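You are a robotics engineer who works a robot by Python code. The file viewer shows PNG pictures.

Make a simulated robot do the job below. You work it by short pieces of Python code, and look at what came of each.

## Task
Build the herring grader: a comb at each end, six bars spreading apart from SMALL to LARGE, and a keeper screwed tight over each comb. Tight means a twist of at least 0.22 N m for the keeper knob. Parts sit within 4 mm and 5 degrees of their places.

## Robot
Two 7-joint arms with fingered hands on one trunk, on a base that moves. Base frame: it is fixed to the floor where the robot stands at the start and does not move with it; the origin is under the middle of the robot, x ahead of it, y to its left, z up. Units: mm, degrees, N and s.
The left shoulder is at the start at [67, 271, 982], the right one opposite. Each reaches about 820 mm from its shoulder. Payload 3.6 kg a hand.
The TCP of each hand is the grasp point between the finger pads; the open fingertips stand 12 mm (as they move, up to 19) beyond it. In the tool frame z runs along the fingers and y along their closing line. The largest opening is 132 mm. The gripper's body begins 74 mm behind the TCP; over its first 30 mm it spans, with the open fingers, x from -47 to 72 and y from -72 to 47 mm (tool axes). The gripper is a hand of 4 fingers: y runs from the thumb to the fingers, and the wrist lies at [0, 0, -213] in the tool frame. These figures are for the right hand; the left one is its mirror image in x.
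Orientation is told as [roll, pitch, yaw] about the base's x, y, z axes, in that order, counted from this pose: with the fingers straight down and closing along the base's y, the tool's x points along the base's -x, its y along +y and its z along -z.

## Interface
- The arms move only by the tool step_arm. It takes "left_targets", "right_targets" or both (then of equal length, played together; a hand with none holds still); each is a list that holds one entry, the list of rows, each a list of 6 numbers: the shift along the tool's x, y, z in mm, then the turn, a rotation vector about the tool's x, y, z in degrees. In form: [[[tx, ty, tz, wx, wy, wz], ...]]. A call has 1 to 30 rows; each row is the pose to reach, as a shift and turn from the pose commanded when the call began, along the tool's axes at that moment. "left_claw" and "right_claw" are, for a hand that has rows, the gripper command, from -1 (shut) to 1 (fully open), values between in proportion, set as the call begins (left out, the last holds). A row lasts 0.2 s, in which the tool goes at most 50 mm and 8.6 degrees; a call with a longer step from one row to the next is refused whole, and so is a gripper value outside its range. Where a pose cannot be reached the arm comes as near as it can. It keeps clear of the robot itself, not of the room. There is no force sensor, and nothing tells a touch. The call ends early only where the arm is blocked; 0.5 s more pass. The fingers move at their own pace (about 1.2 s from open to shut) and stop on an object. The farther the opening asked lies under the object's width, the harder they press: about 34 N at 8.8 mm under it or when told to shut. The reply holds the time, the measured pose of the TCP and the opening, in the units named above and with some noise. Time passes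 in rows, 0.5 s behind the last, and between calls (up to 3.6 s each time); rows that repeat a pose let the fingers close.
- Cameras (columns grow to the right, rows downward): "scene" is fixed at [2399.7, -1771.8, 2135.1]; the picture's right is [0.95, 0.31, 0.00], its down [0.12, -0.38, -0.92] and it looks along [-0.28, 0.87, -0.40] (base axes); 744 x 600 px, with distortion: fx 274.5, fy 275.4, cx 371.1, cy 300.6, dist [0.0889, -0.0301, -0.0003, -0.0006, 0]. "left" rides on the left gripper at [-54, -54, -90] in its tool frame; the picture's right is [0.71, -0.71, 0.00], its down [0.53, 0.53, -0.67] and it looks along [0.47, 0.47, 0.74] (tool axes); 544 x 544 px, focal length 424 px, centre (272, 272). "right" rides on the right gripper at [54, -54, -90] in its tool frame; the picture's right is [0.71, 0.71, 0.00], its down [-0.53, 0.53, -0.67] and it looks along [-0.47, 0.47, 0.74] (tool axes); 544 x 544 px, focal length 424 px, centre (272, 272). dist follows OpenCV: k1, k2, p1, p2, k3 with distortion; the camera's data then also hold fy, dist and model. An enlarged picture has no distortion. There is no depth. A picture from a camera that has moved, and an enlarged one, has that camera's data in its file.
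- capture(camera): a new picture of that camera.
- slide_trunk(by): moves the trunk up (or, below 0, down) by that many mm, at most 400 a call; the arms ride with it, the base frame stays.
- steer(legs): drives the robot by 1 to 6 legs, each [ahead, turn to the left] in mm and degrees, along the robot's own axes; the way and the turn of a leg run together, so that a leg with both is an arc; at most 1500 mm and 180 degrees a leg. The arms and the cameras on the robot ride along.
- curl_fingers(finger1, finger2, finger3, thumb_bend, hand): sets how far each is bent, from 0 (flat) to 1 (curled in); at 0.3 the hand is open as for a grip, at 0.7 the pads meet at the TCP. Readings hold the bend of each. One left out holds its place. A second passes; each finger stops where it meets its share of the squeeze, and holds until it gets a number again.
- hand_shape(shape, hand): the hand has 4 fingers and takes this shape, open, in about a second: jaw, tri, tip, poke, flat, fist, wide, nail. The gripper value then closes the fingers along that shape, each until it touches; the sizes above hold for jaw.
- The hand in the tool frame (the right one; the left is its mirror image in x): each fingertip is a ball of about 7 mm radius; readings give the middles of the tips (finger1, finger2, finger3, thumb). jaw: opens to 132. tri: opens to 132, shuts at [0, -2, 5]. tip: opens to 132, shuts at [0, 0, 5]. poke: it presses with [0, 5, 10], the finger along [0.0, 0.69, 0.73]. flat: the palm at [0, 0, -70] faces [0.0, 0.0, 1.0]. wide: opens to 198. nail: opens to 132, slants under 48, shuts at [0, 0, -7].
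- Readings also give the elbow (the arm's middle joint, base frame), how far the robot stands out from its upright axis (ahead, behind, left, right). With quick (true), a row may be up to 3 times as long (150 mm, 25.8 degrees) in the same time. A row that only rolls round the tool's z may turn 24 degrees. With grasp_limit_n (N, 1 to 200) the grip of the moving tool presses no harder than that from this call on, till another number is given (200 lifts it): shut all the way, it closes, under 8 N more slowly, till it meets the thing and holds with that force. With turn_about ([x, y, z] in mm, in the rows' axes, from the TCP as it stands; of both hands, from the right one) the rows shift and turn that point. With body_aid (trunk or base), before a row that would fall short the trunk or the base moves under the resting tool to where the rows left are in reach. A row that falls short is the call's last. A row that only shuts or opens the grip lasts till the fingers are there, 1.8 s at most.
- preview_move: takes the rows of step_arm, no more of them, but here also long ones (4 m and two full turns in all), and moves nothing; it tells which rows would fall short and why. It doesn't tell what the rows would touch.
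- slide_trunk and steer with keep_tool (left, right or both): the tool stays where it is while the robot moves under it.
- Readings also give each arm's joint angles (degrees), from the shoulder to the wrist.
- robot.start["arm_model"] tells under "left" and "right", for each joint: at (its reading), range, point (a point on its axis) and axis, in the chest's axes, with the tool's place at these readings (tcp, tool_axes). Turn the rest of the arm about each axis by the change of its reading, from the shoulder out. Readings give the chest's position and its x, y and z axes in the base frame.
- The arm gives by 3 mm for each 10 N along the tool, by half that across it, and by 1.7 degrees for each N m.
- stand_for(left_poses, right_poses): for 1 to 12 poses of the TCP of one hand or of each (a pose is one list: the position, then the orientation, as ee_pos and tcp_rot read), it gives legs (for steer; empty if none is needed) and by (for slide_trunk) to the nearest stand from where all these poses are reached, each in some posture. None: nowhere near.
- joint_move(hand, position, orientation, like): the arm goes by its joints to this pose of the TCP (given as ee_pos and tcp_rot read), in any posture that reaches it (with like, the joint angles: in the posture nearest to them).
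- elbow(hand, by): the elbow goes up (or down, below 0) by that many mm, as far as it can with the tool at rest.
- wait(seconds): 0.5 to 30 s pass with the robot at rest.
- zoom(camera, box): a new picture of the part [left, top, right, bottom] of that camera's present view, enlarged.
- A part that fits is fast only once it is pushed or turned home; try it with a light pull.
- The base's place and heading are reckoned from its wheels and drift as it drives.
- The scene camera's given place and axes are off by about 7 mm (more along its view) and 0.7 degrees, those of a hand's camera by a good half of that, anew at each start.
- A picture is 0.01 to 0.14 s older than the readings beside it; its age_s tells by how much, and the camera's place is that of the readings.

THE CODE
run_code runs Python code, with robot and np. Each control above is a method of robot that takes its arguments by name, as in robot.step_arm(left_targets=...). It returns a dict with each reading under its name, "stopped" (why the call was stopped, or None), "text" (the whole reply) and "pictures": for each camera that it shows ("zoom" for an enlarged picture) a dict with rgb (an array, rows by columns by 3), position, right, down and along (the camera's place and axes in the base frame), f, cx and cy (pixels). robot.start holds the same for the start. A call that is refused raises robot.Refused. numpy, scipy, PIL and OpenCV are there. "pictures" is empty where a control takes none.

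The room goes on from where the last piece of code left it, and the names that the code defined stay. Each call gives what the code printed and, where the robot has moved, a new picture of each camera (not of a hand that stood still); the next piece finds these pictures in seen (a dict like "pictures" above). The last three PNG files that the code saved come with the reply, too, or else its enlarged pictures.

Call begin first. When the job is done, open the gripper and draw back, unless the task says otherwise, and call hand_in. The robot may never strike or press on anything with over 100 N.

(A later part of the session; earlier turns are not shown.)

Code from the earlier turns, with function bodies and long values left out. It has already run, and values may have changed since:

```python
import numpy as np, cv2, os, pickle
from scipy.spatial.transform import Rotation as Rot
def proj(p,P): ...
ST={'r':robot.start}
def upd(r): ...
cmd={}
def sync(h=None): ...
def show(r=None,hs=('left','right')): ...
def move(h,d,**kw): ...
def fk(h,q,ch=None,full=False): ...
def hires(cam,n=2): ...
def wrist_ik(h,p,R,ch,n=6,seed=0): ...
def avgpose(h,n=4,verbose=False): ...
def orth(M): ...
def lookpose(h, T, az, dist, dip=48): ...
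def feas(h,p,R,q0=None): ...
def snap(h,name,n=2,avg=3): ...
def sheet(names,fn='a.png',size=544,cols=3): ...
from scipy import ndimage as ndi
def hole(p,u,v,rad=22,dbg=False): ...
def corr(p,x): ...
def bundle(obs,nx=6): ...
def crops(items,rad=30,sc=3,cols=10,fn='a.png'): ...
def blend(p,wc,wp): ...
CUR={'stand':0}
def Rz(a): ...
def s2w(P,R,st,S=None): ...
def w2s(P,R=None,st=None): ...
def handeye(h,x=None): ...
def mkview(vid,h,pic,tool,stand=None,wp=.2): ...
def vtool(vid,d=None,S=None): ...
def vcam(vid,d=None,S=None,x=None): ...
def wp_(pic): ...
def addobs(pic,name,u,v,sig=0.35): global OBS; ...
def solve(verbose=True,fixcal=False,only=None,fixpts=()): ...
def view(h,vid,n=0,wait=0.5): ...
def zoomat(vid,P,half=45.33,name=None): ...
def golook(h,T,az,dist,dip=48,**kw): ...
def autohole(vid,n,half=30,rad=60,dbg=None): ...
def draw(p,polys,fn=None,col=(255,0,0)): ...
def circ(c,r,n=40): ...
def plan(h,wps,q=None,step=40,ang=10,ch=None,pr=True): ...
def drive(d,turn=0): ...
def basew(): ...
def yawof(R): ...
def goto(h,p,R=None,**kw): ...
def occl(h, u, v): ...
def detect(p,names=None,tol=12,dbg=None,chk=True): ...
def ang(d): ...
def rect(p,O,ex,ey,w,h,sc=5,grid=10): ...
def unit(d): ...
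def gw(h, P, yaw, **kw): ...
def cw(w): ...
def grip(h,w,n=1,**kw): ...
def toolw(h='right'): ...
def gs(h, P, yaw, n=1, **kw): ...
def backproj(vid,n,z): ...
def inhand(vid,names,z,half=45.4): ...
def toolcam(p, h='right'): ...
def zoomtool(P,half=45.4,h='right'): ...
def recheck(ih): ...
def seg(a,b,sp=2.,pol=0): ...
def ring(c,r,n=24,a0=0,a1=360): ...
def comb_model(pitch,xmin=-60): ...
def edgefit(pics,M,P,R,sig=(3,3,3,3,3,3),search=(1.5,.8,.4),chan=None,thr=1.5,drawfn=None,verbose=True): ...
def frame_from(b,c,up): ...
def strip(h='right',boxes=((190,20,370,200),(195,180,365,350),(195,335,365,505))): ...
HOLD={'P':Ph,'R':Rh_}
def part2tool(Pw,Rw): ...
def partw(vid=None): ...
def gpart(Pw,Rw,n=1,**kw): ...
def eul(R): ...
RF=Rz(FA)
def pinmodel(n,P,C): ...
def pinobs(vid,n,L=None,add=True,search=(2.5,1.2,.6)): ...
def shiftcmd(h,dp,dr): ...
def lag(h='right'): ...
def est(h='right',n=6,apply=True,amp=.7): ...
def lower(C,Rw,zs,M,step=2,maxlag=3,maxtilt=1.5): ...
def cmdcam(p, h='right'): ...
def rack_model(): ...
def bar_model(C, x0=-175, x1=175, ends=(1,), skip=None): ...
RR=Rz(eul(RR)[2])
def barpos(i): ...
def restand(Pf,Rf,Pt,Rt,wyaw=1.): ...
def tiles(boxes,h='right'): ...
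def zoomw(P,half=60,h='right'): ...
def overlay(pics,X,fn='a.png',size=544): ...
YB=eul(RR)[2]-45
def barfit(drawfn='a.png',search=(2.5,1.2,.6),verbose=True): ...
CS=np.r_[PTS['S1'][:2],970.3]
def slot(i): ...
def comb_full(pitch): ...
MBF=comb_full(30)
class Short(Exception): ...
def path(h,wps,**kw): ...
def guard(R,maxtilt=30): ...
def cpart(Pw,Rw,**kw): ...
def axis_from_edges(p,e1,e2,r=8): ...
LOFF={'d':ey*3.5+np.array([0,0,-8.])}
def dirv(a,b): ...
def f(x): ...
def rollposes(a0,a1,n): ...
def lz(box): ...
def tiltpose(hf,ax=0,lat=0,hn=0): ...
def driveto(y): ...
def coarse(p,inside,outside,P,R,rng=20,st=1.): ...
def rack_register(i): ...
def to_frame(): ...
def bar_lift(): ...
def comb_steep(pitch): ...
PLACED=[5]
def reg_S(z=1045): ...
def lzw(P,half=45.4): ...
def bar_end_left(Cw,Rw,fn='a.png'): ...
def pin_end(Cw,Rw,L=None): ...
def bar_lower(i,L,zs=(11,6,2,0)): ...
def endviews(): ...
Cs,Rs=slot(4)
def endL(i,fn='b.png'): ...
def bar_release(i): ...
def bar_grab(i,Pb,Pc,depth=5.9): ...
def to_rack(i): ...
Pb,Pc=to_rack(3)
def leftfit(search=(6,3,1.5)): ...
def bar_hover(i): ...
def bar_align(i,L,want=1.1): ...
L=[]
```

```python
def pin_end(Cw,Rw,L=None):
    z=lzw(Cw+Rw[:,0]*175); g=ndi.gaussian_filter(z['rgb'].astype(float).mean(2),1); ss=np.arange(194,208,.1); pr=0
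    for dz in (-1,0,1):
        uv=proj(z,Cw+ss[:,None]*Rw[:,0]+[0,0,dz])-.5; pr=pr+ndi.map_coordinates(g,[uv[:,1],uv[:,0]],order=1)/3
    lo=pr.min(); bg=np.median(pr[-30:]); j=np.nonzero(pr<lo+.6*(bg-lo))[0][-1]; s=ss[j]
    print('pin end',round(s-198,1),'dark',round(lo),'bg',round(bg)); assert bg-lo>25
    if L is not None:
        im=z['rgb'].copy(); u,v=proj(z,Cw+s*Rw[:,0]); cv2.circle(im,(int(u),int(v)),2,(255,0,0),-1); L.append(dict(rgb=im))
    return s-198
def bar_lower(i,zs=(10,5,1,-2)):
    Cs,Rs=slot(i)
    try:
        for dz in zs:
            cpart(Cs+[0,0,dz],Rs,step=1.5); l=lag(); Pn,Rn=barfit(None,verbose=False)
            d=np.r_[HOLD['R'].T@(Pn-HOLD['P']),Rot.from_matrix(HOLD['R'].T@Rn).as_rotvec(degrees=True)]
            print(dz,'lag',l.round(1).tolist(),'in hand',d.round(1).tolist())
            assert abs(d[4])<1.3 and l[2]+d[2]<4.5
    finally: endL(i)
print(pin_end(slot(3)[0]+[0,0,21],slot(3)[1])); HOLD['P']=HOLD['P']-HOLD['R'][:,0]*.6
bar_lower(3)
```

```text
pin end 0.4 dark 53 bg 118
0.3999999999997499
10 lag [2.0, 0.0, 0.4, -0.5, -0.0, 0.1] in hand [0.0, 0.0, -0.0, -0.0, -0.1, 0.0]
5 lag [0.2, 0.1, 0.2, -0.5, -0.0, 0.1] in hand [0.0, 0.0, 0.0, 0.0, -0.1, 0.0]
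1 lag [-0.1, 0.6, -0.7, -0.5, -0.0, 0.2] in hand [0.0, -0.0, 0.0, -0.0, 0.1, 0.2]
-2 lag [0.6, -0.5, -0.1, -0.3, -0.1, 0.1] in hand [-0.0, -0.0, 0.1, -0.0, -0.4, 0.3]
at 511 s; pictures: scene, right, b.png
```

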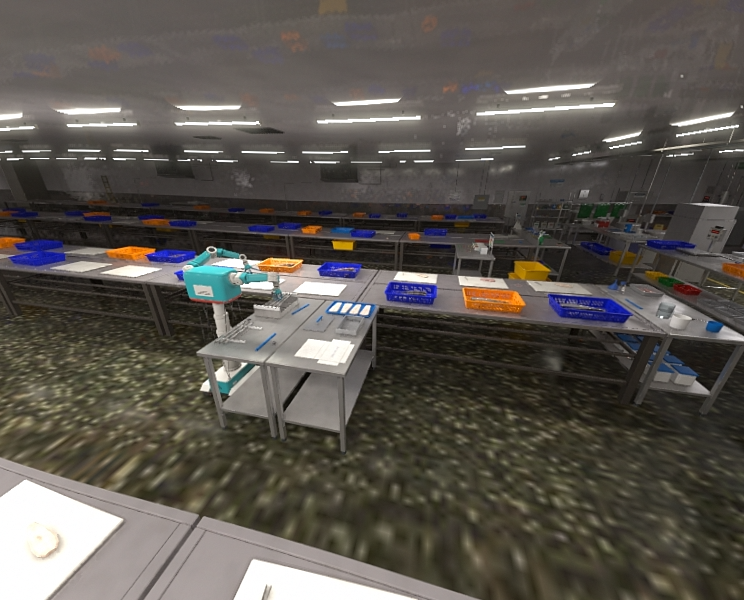

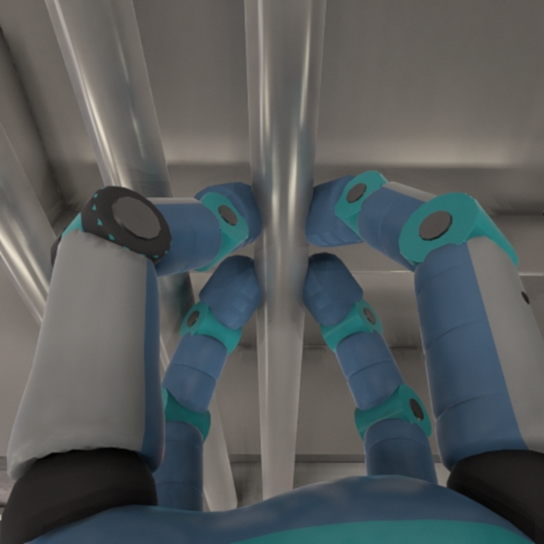

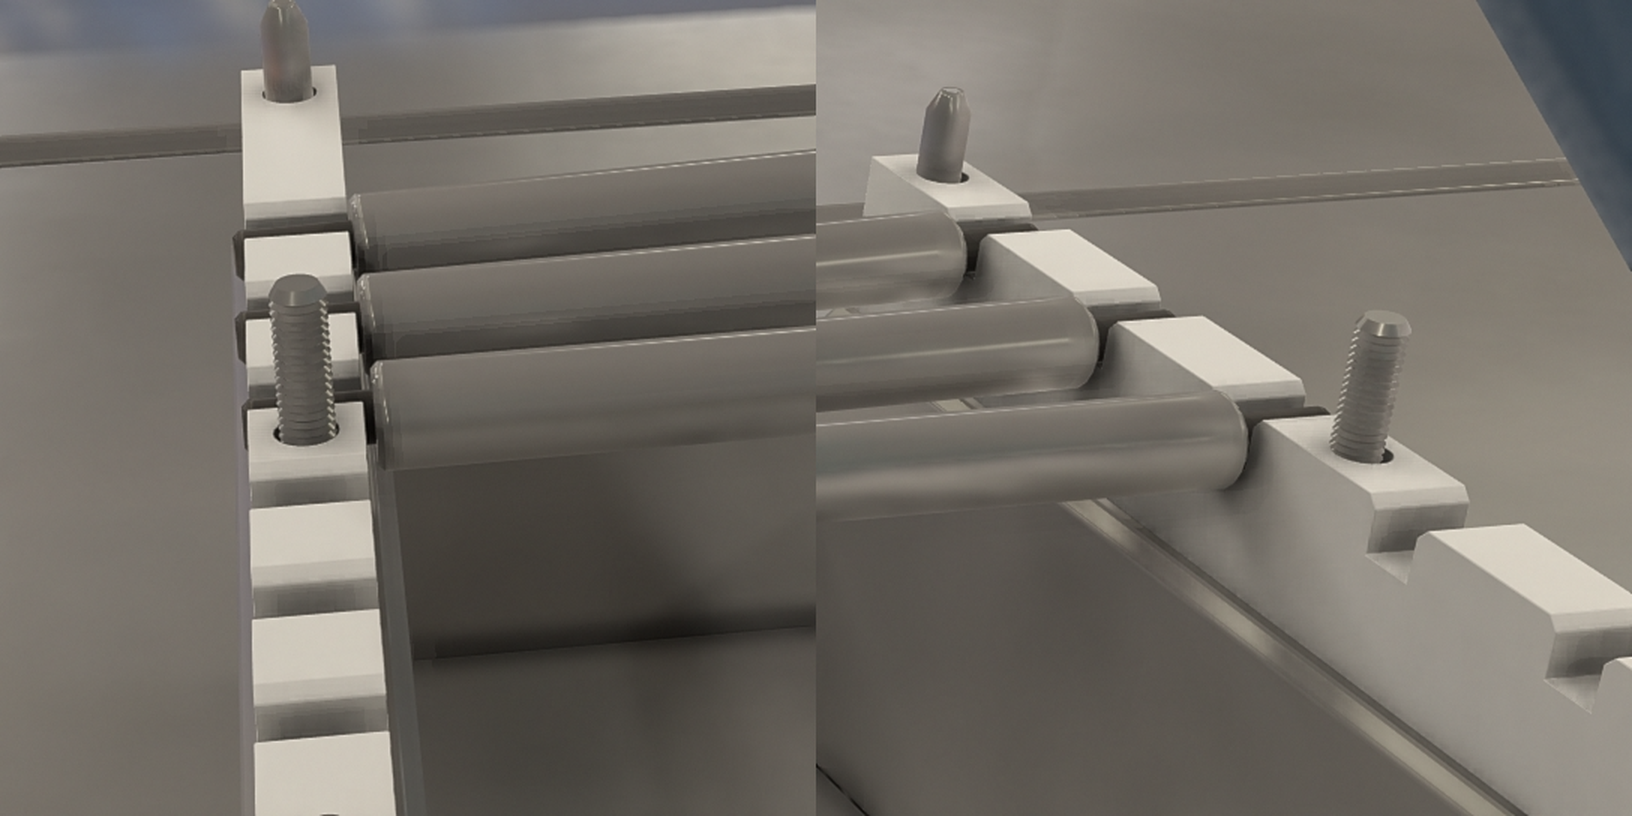

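```python
bar_release(3); Pb,Pc=to_rack(2); show(hs=['right'])
```

```text
w 25.8 tips [[16.6, -0.8, 3.1], [0.5, 17.2, 4.3], [-17.5, 0.5, 4.1], [-0.4, -17.9, 3.7]] bend [0.64, 0.64, 0.64, 0.62]
w 33.5 tips [[20.1, 0.1, 3.2], [0.0, 19.3, 3.7], [-20.9, 0.7, 4.4], [0.0, -19.9, 3.3]] bend [0.63, 0.63, 0.62, 0.6]
w 43.3 tips [[28.6, 0.0, 5.0], [0.2, 27.8, 4.8], [-27.7, 0.0, 4.5], [-0.2, -28.6, 4.1]] bend [0.57, 0.57, 0.57, 0.57]
stand 18 [209.6, -356.5, 92.1] None
(array([ 221.8, -349. ]), np.float64(92.7), np.float64(259.0))
est [0.68, 1.75, -0.48, 0.08, -0.03, 0.11]
coarse [61.4 -9.  -9. ]
edges 31 inl 31 med 0.4 dx [0.06, 0.59, 0.0, 0.0, 0.0, -0.0] sd [0.09, 0.07, 0.0, 0.0, 0.0, 0.0]
restand [-9.03, 8.32, 0.0] 0.0
edges 33 inl 28 med 0.49 dx [-0.98, -0.83, -0.0, 0.0, 0.0, 0.0] sd [0.09, 0.07, 0.0, 0.0, 0.0, 0.0]
bar end off [-1.  -0.8 -0. ]
edges 26 inl 25 med 0.2 dx [-0.0, -0.61, -0.0, 0.0, -0.0, -0.0] sd [0.0, 0.03, 0.0, 0.0, 0.0, 0.0]
bar middle off [-0.  -0.6 -0. ]
right [594.5 -18.9 934.4] [ 0.1 -0.1 48.6] w 43.8 q [ 26  80 -46 122  72 -76   1] el [ 786 -225 1229]
 t 526.7 base [209.7, -356.3, 92.2] chest [210.8, -357.8, 1274.2] trunk [-551.0, 124.0] stopped None
at 527 s; pictures: scene, right, left, b.png, a.png
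```

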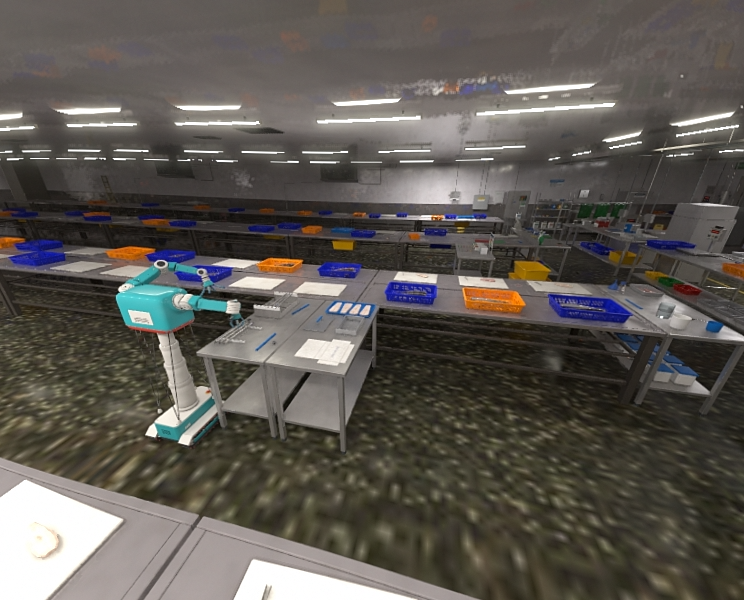

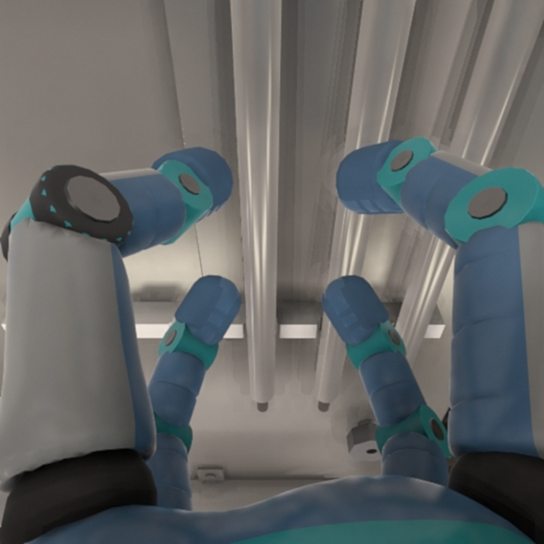

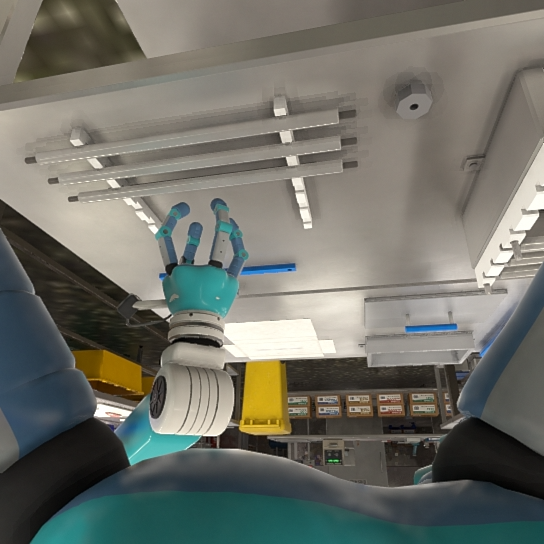

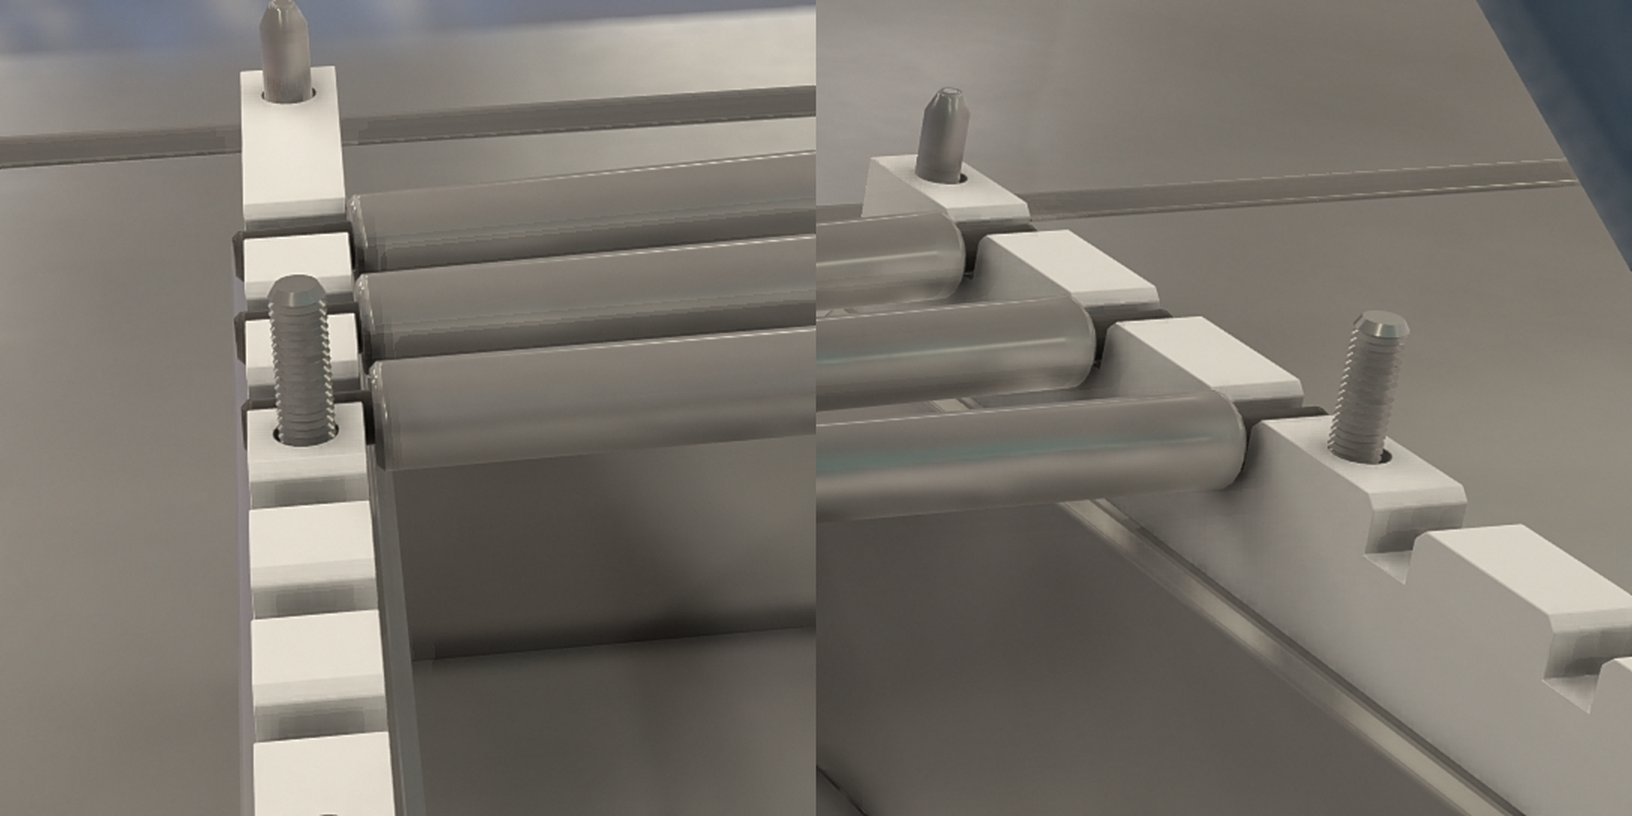

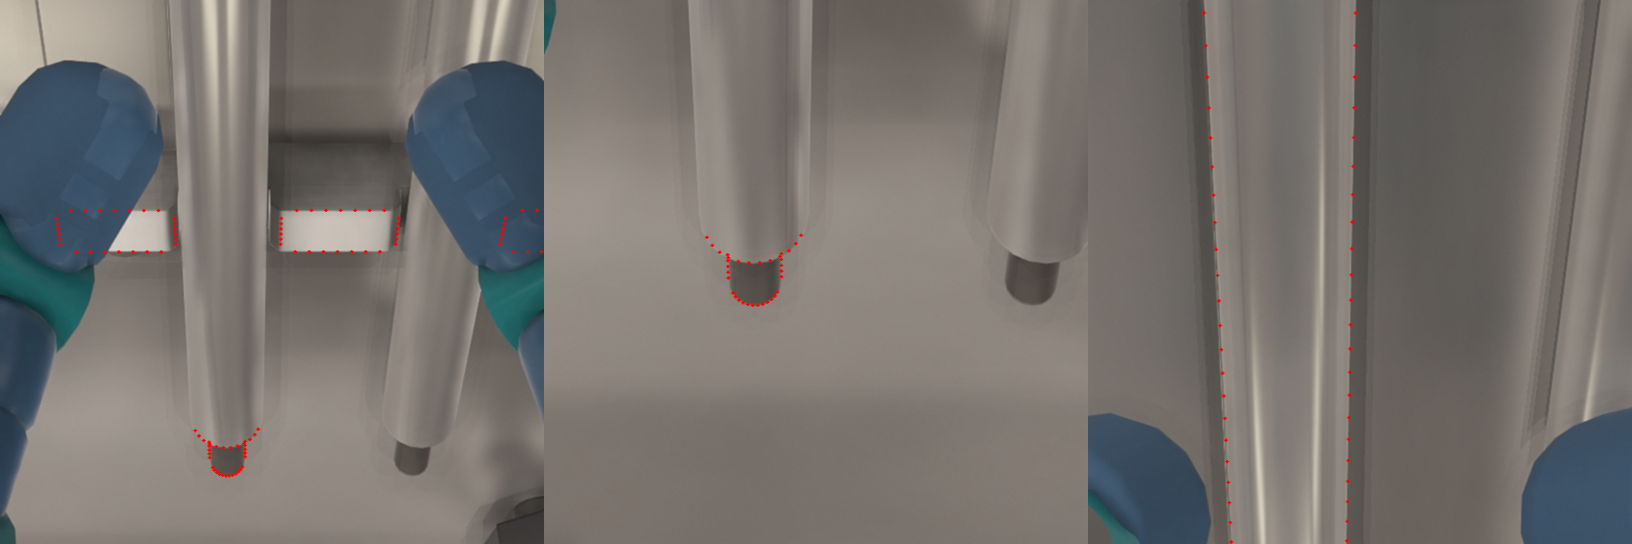

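```python
def carry(i):
    bar_grab(i,Pb,Pc); bar_lift(); to_frame(); reg_S(); bar_hover(i)
    L=[]
    try: bar_align(i,L)
    finally:
        if L: sheet(L,cols=len(L),size=400)
        endL(i)
carry(2)
```

```text
est [-1.39, -0.93, 0.33, 0.02, -0.03, 0.16]
est [-0.21, 0.45, 0.22, -0.02, -0.13, -0.3]
bar from TCP [-0.7 -0.  -6.9]
bar from TCP [-0.2 -0.  -6.1]
w 32.7 tips [[23.0, -0.5, 4.9], [0.2, 23.3, 4.9], [-23.5, -0.6, 4.7], [0.1, -23.0, 4.5]] bend [0.6, 0.6, 0.6, 0.6]
w 23.3 tips [[15.5, 0.5, 3.7], [-0.5, 15.9, 4.2], [-14.9, -0.4, 4.5], [-0.6, -15.5, 3.2]] bend [0.65, 0.66, 0.66, 0.63]
edges 98 inl 93 med 0.1 dx [0.0, -0.06, -0.45, 0.0, -0.57, 0.11] sd [0.0, 0.01, 0.13, 0.0, 0.12, 0.01]
[-0.  -0.   4.4]
edges 98 inl 90 med 0.18 dx [-0.0, -0.02, 0.07, 0.0, -0.12, -0.02] sd [0.0, 0.01, 0.14, 0.0, 0.13, 0.01]
[-0.1 -0.1  4.4] [-0.14, -0.54, 94.35] [-1.2  0.7  1.2 -0.1 -0.1  0.1]
stand 20 [183.1, 204.9, 92.9] None
(array([180.4, 220.4]), np.float64(93.5), np.float64(260.6))
edges 97 inl 89 med 0.42 dx [0.0, -0.03, -0.92, 0.0, -0.7, 0.06] sd [0.0, 0.02, 0.23, 0.0, 0.19, 0.02]
[-0.1 -0.1  5.3]
est [-0.82, -0.95, -0.25, 0.14, 0.23, 0.39]
coarse [89.9  0.   2. ]
edges 222 inl 221 med 0.49 dx [0.34, -0.82, 1.34, -0.0, 0.0, -0.12] sd [0.02, 0.03, 0.06, 0.0, 0.0, 0.01]
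restand [-0.25, -1.2, 0.36] 0.12
est [-0.38, 0.14, 0.43, -0.34, -0.14, -0.03]
edges 219 inl 129 med 1.15 dx [0.0, 1.04, -0.64, 0.0, 0.0, 0.0] sd [0.0, 0.06, 0.07, 0.0, 0.0, 0.0]
left off [-0.3  3.7 -8. ]
pin end -0.2 dark 58 bg 105
edges 221 inl 128 med 1.37 dx [0.0, -0.02, -0.06, 0.0, 0.0, 0.0] sd [0.0, 0.05, 0.07, 0.0, 0.0, 0.0]
left off [-0.3  3.6 -8.1]
pin end 0.2 dark 63 bg 116
edges 219 inl 129 med 1.09 dx [0.0, 0.02, -0.02, 0.0, 0.0, 0.0] sd [0.0, 0.06, 0.07, 0.0, 0.0, 0.0]
left off [-0.3  3.7 -8.1]
pin end 0.7 dark 63 bg 114
at 563 s; pictures: scene, right, left, c.png, a.png, b.png
```

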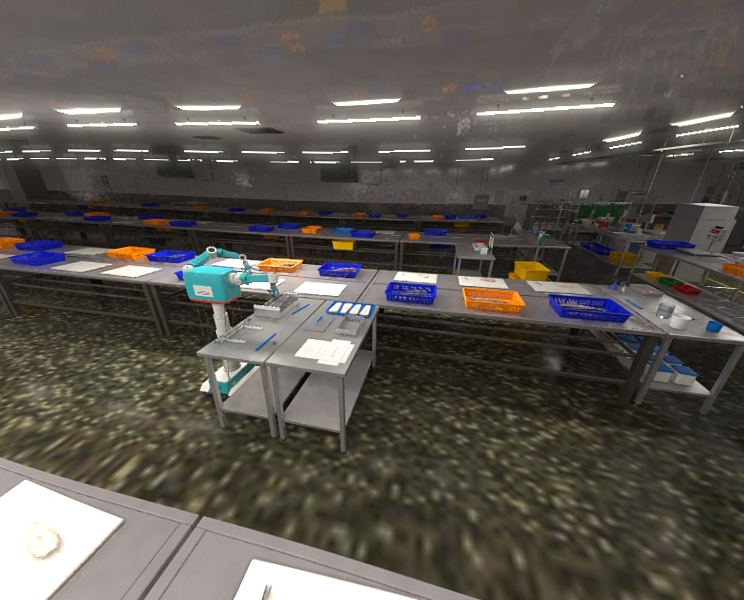

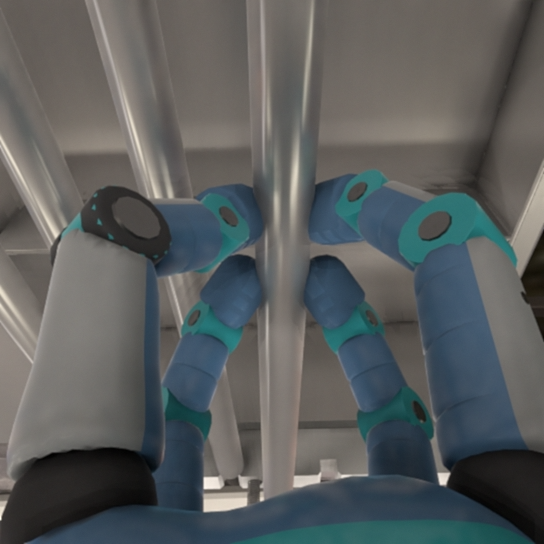

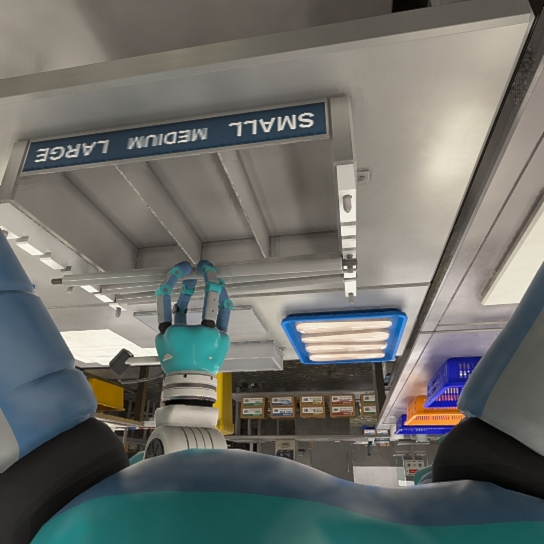

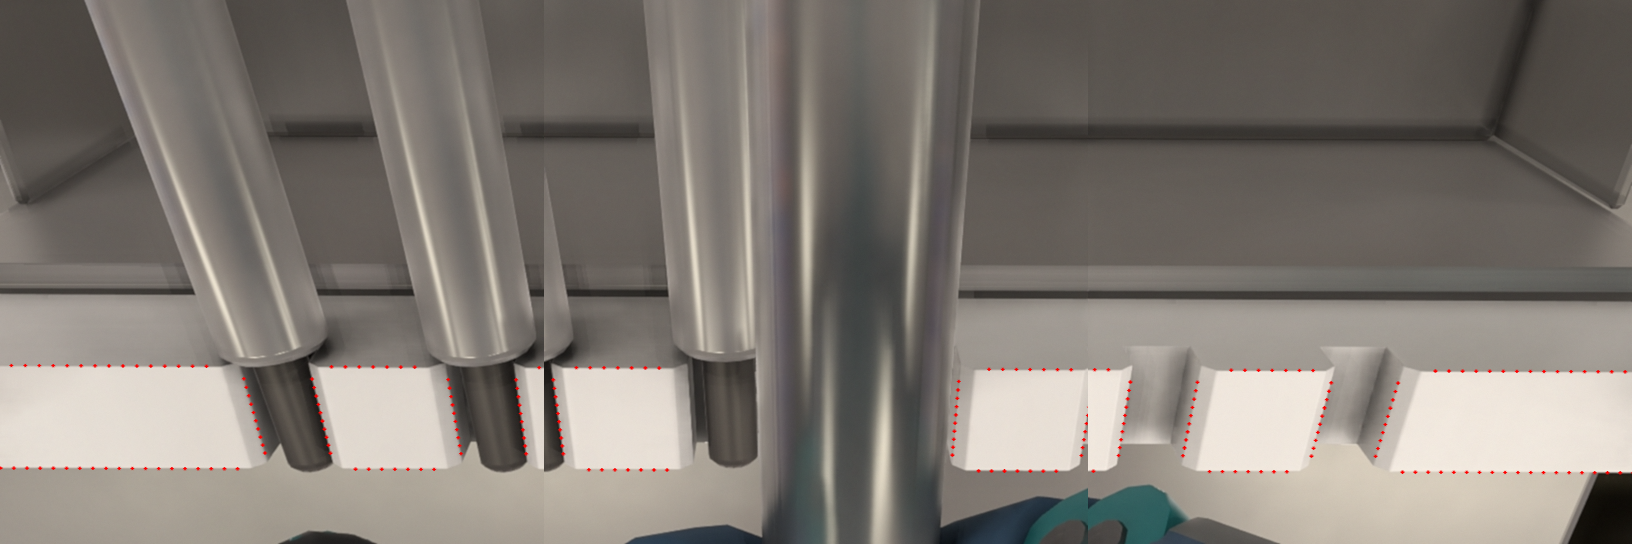

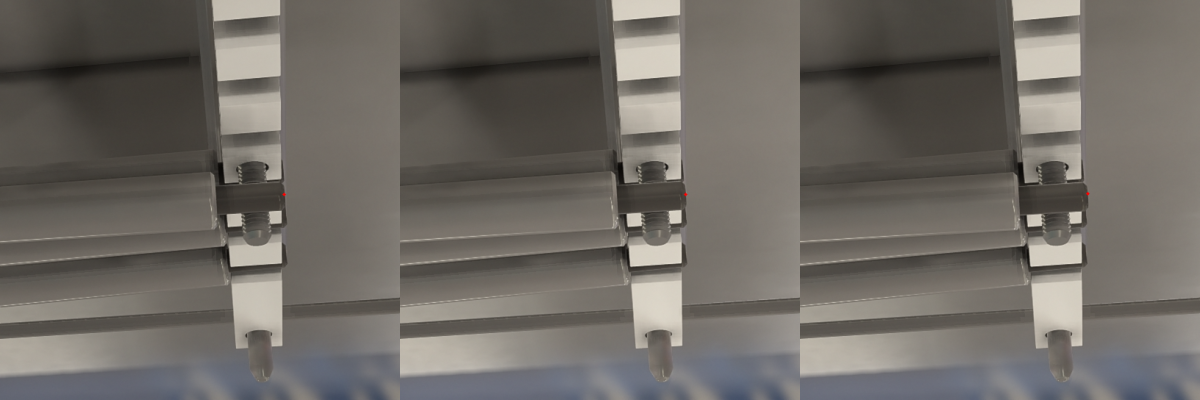

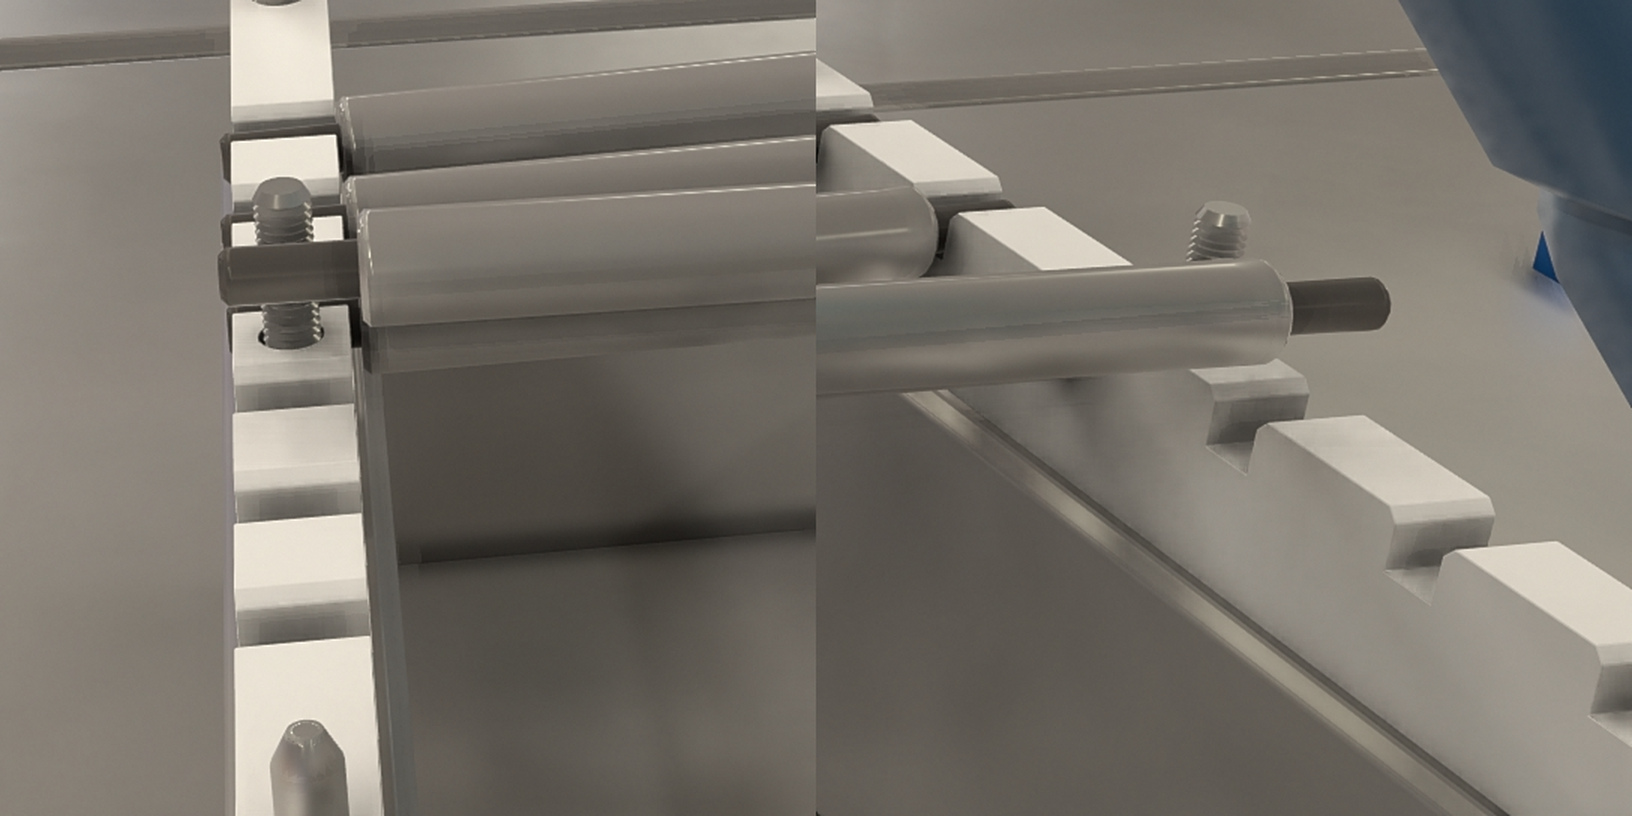

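```python
bar_lower(2)
```

```text
10 lag [0.1, 0.0, 0.0, -0.1, 0.1, -0.5] in hand [0.0, 0.0, 0.4, 0.0, 0.1, 0.0]
5 lag [-0.2, -0.8, -1.6, 0.0, 0.0, -0.5] in hand [0.0, 0.0, 0.5, -0.0, 0.4, 0.1]
1 lag [-0.7, -0.7, -0.2, -0.0, -0.1, -0.5] in hand [0.0, 0.0, 0.6, -0.0, 0.9, 0.3]
-2 lag [-0.6, 0.3, -0.8, 0.0, 0.0, -0.4] in hand [0.0, -0.0, 0.6, -0.0, 0.0, 0.5]
at 568 s; pictures: scene, right, b.png
```

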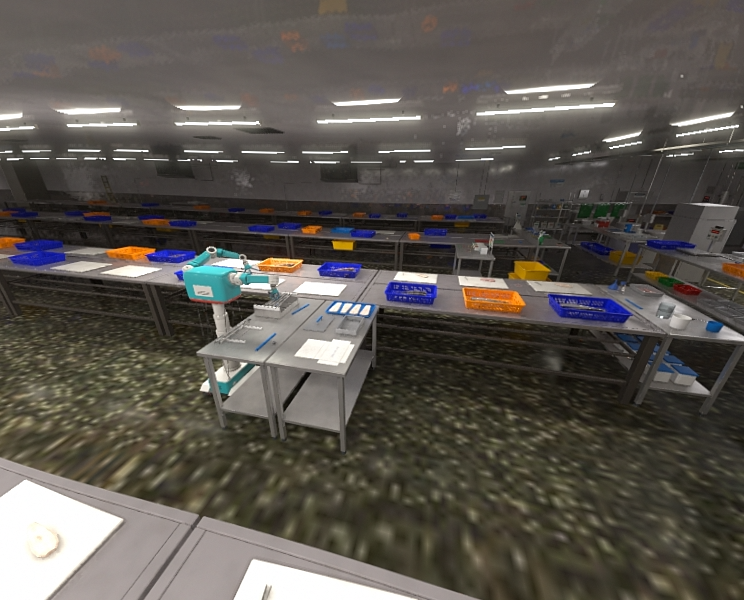

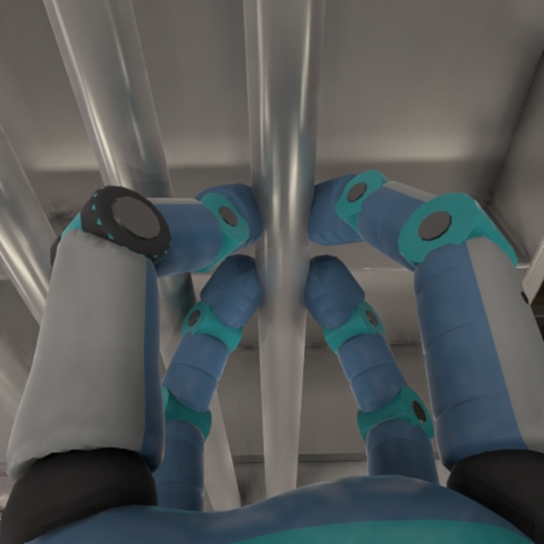

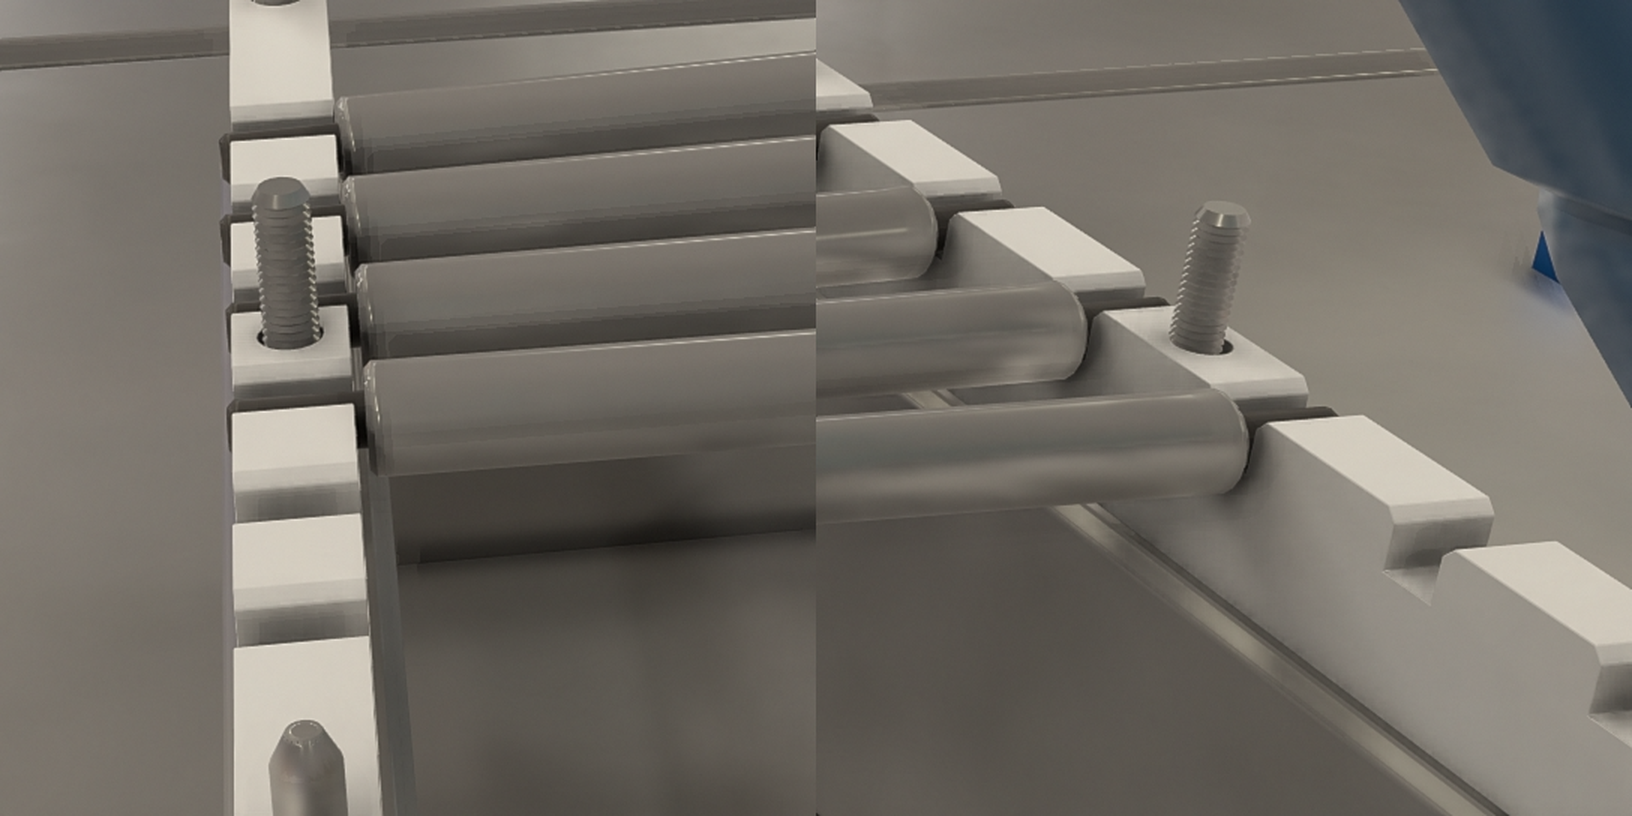

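```python
def to_frame():
    move('right',[0,0,125],step=20); driveto(195); upd(robot.wait(seconds=2)); sync()
    HOLD['P'],HOLD['R']=barfit(None); print(HOLD['P'])
def to_rack(i):
    gw('right',[barpos(i)[0]-20,580,1070],YB); driveto(-335); upd(robot.wait(seconds=2)); sync()
    gw('right',[*barpos(i)[:2],1040],YB); gw('right',[*barpos(i)[:2],935],YB,step=25); est(n=4)
    return rack_register(i)
bar_release(2); Pb,Pc=to_rack(1); show(hs=['right'])
```

```text
w 26.8 tips [[17.9, 0.1, 5.2], [0.4, 18.1, 4.0], [-17.7, 0.2, 3.7], [0.0, -17.7, 4.0]] bend [0.64, 0.64, 0.64, 0.62]
w 33.3 tips [[20.3, 0.5, 4.9], [0.4, 19.8, 4.5], [-19.7, 0.1, 3.3], [-0.1, -20.6, 4.2]] bend [0.62, 0.63, 0.63, 0.6]
w 44.5 tips [[27.8, -0.4, 5.3], [0.0, 28.3, 5.2], [-28.1, 0.3, 5.1], [0.2, -28.5, 4.7]] bend [0.57, 0.57, 0.57, 0.56]
stand 22 [226.5, -346.9, 94.0] None
(array([ 231.6, -332.9]), np.float64(94.72), np.float64(248.1))
est [0.54, -0.06, -1.69, 0.1, 0.02, 0.08]
coarse [77.8 -3.  -7. ]
edges 38 inl 36 med 0.45 dx [0.15, -0.2, -0.0, -0.0, 0.0, 0.0] sd [0.08, 0.07, 0.0, 0.0, 0.0, 0.0]
restand [-7.39, 2.33, 0.0] 0.0
edges 32 inl 27 med 0.62 dx [-1.25, 1.17, -0.0, -0.0, 0.0, 0.0] sd [0.11, 0.07, 0.0, 0.0, 0.0, 0.0]
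bar end off [-1.2  1.2 -0. ]
edges 30 inl 27 med 0.6 dx [-0.0, -0.18, -0.0, 0.0, -0.0, 0.0] sd [0.0, 0.03, 0.0, 0.0, 0.0, 0.0]
bar middle off [-0.  -0.2 -0. ]
right [558.9 -29.1 933.9] [ 0.1 -0.1 48.5] w 44.9 q [ 24  78 -46 131  67 -79  12] el [ 793 -191 1212]
 t 583.5 base [226.5, -346.4, 94.0] chest [224.9, -343.3, 1273.4] trunk [-551.0, 125.0] stopped None
at 584 s; pictures: scene, right, left, b.png, a.png
```

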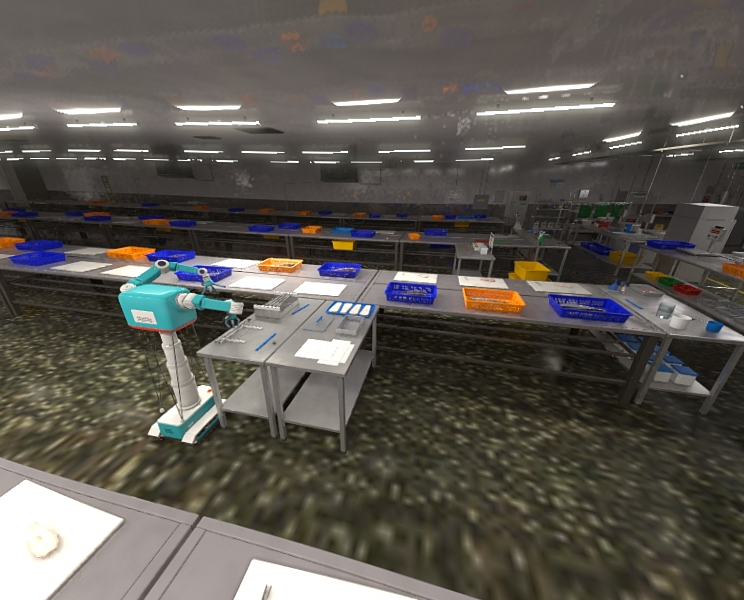

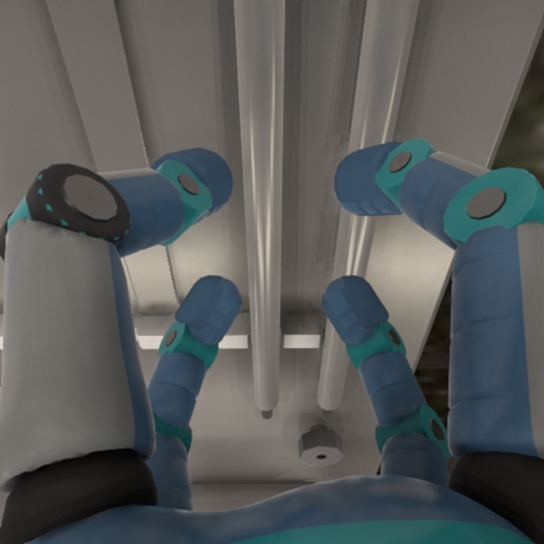

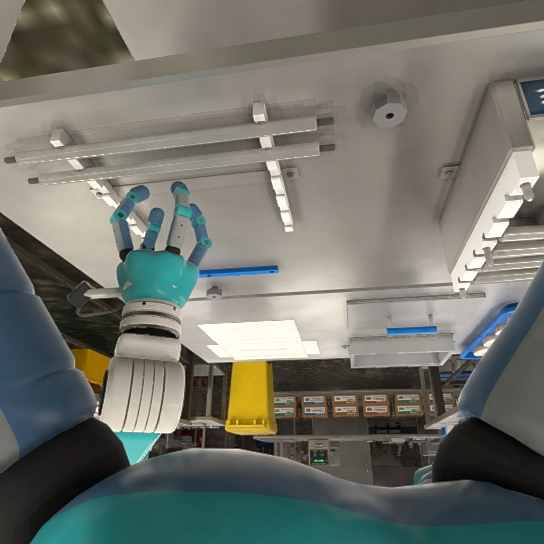

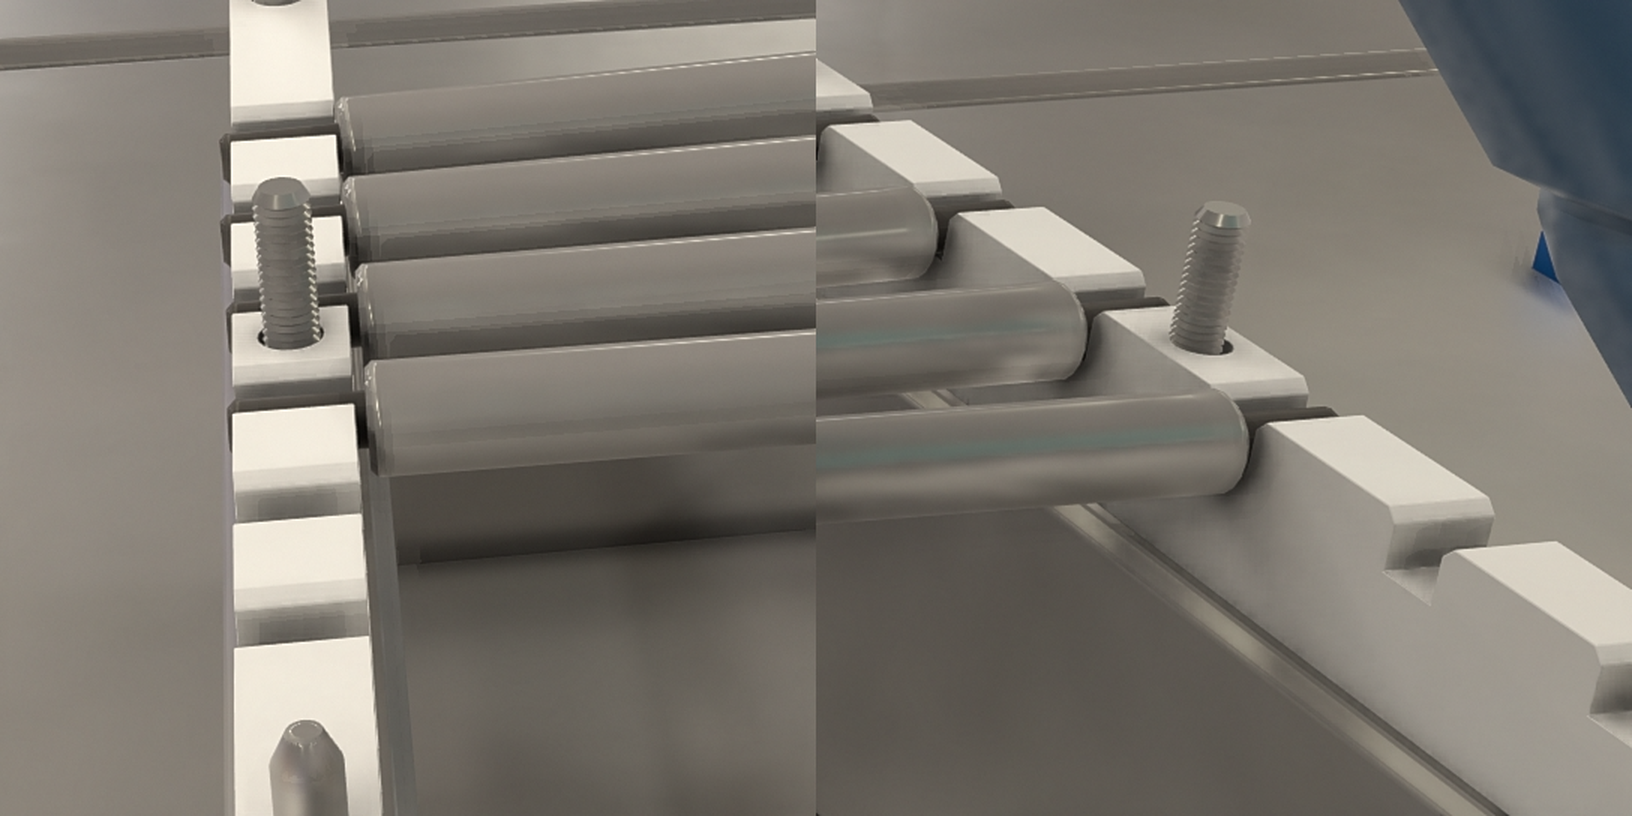

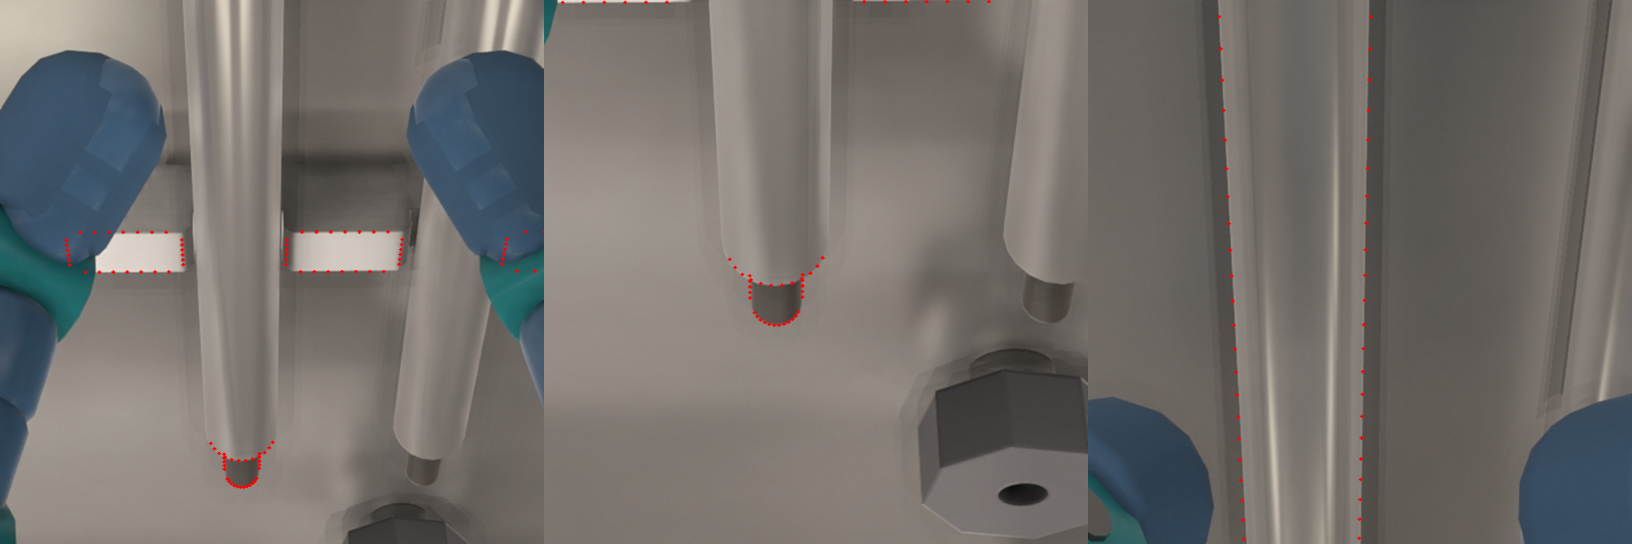

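```python
def to_frame():
    move('right',[10,35,125],step=20); driveto(195); upd(robot.wait(seconds=2)); sync()
    HOLD['P'],HOLD['R']=barfit(None); print(HOLD['P'])
carry(1); show(hs=['right'])
```

```text
est [0.86, 0.54, 0.51, 0.04, 0.02, -0.39]
est [-0.73, -0.09, 1.43, -0.0, 0.01, 0.19]
bar from TCP [ 1.3  0.1 -7.1]
bar from TCP [-0.1 -0.  -6.3]
w 31.6 tips [[17.6, -0.5, 2.6], [0.2, 16.7, 4.1], [-17.3, -0.2, 2.9], [-0.1, -19.3, 3.0]] bend [0.65, 0.65, 0.64, 0.61]
w 29.3 tips [[16.5, -0.5, 2.8], [-0.6, 16.0, 2.3], [-17.6, 0.5, 3.3], [-0.5, -17.6, 3.6]] bend [0.66, 0.66, 0.65, 0.62]
edges 100 inl 94 med 0.07 dx [0.0, -0.37, -3.64, 0.0, -0.01, 0.19] sd [0.0, 0.01, 0.13, 0.0, 0.13, 0.01]
[-0.3 -0.3  7.6]
edges 97 inl 86 med 0.18 dx [0.0, 0.01, -0.42, 0.0, -1.25, 0.52] sd [0.0, 0.01, 0.15, 0.0, 0.15, 0.01]
[-0.2 -0.3  8.1] [-0.08, -1.19, 95.0] [-0.1 -0.6  0.1 -0.1 -0.1  0.2]
Traceback (most recent call last):
  File "code92", line 5, in <module>
    carry(1); show(hs=['right'])
    ~~~~~^^^
  File "code89", line 3, in carry
    bar_grab(i,Pb,Pc); bar_lift(); to_frame(); reg_S(); bar_hover(i)
                       ~~~~~~~~^^
  File "code76", line 6, in bar_lift
    assert 20<ST['r']['right_gripper_width']<34 and 1.5<HOLD['P'][2]<8 and abs(eul(partw()[1])[1])<2
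           ^^^^^^^^^^^^^^^^^^^^^^^^^^^^^^^^^^^^^^^^^^^^^^^^^^^^^^^^^^^^^^^^^^^^^^^^^^^^^^^^^^^^^^^^^
AssertionError
at 594 s; pictures: scene, right, a.png
```

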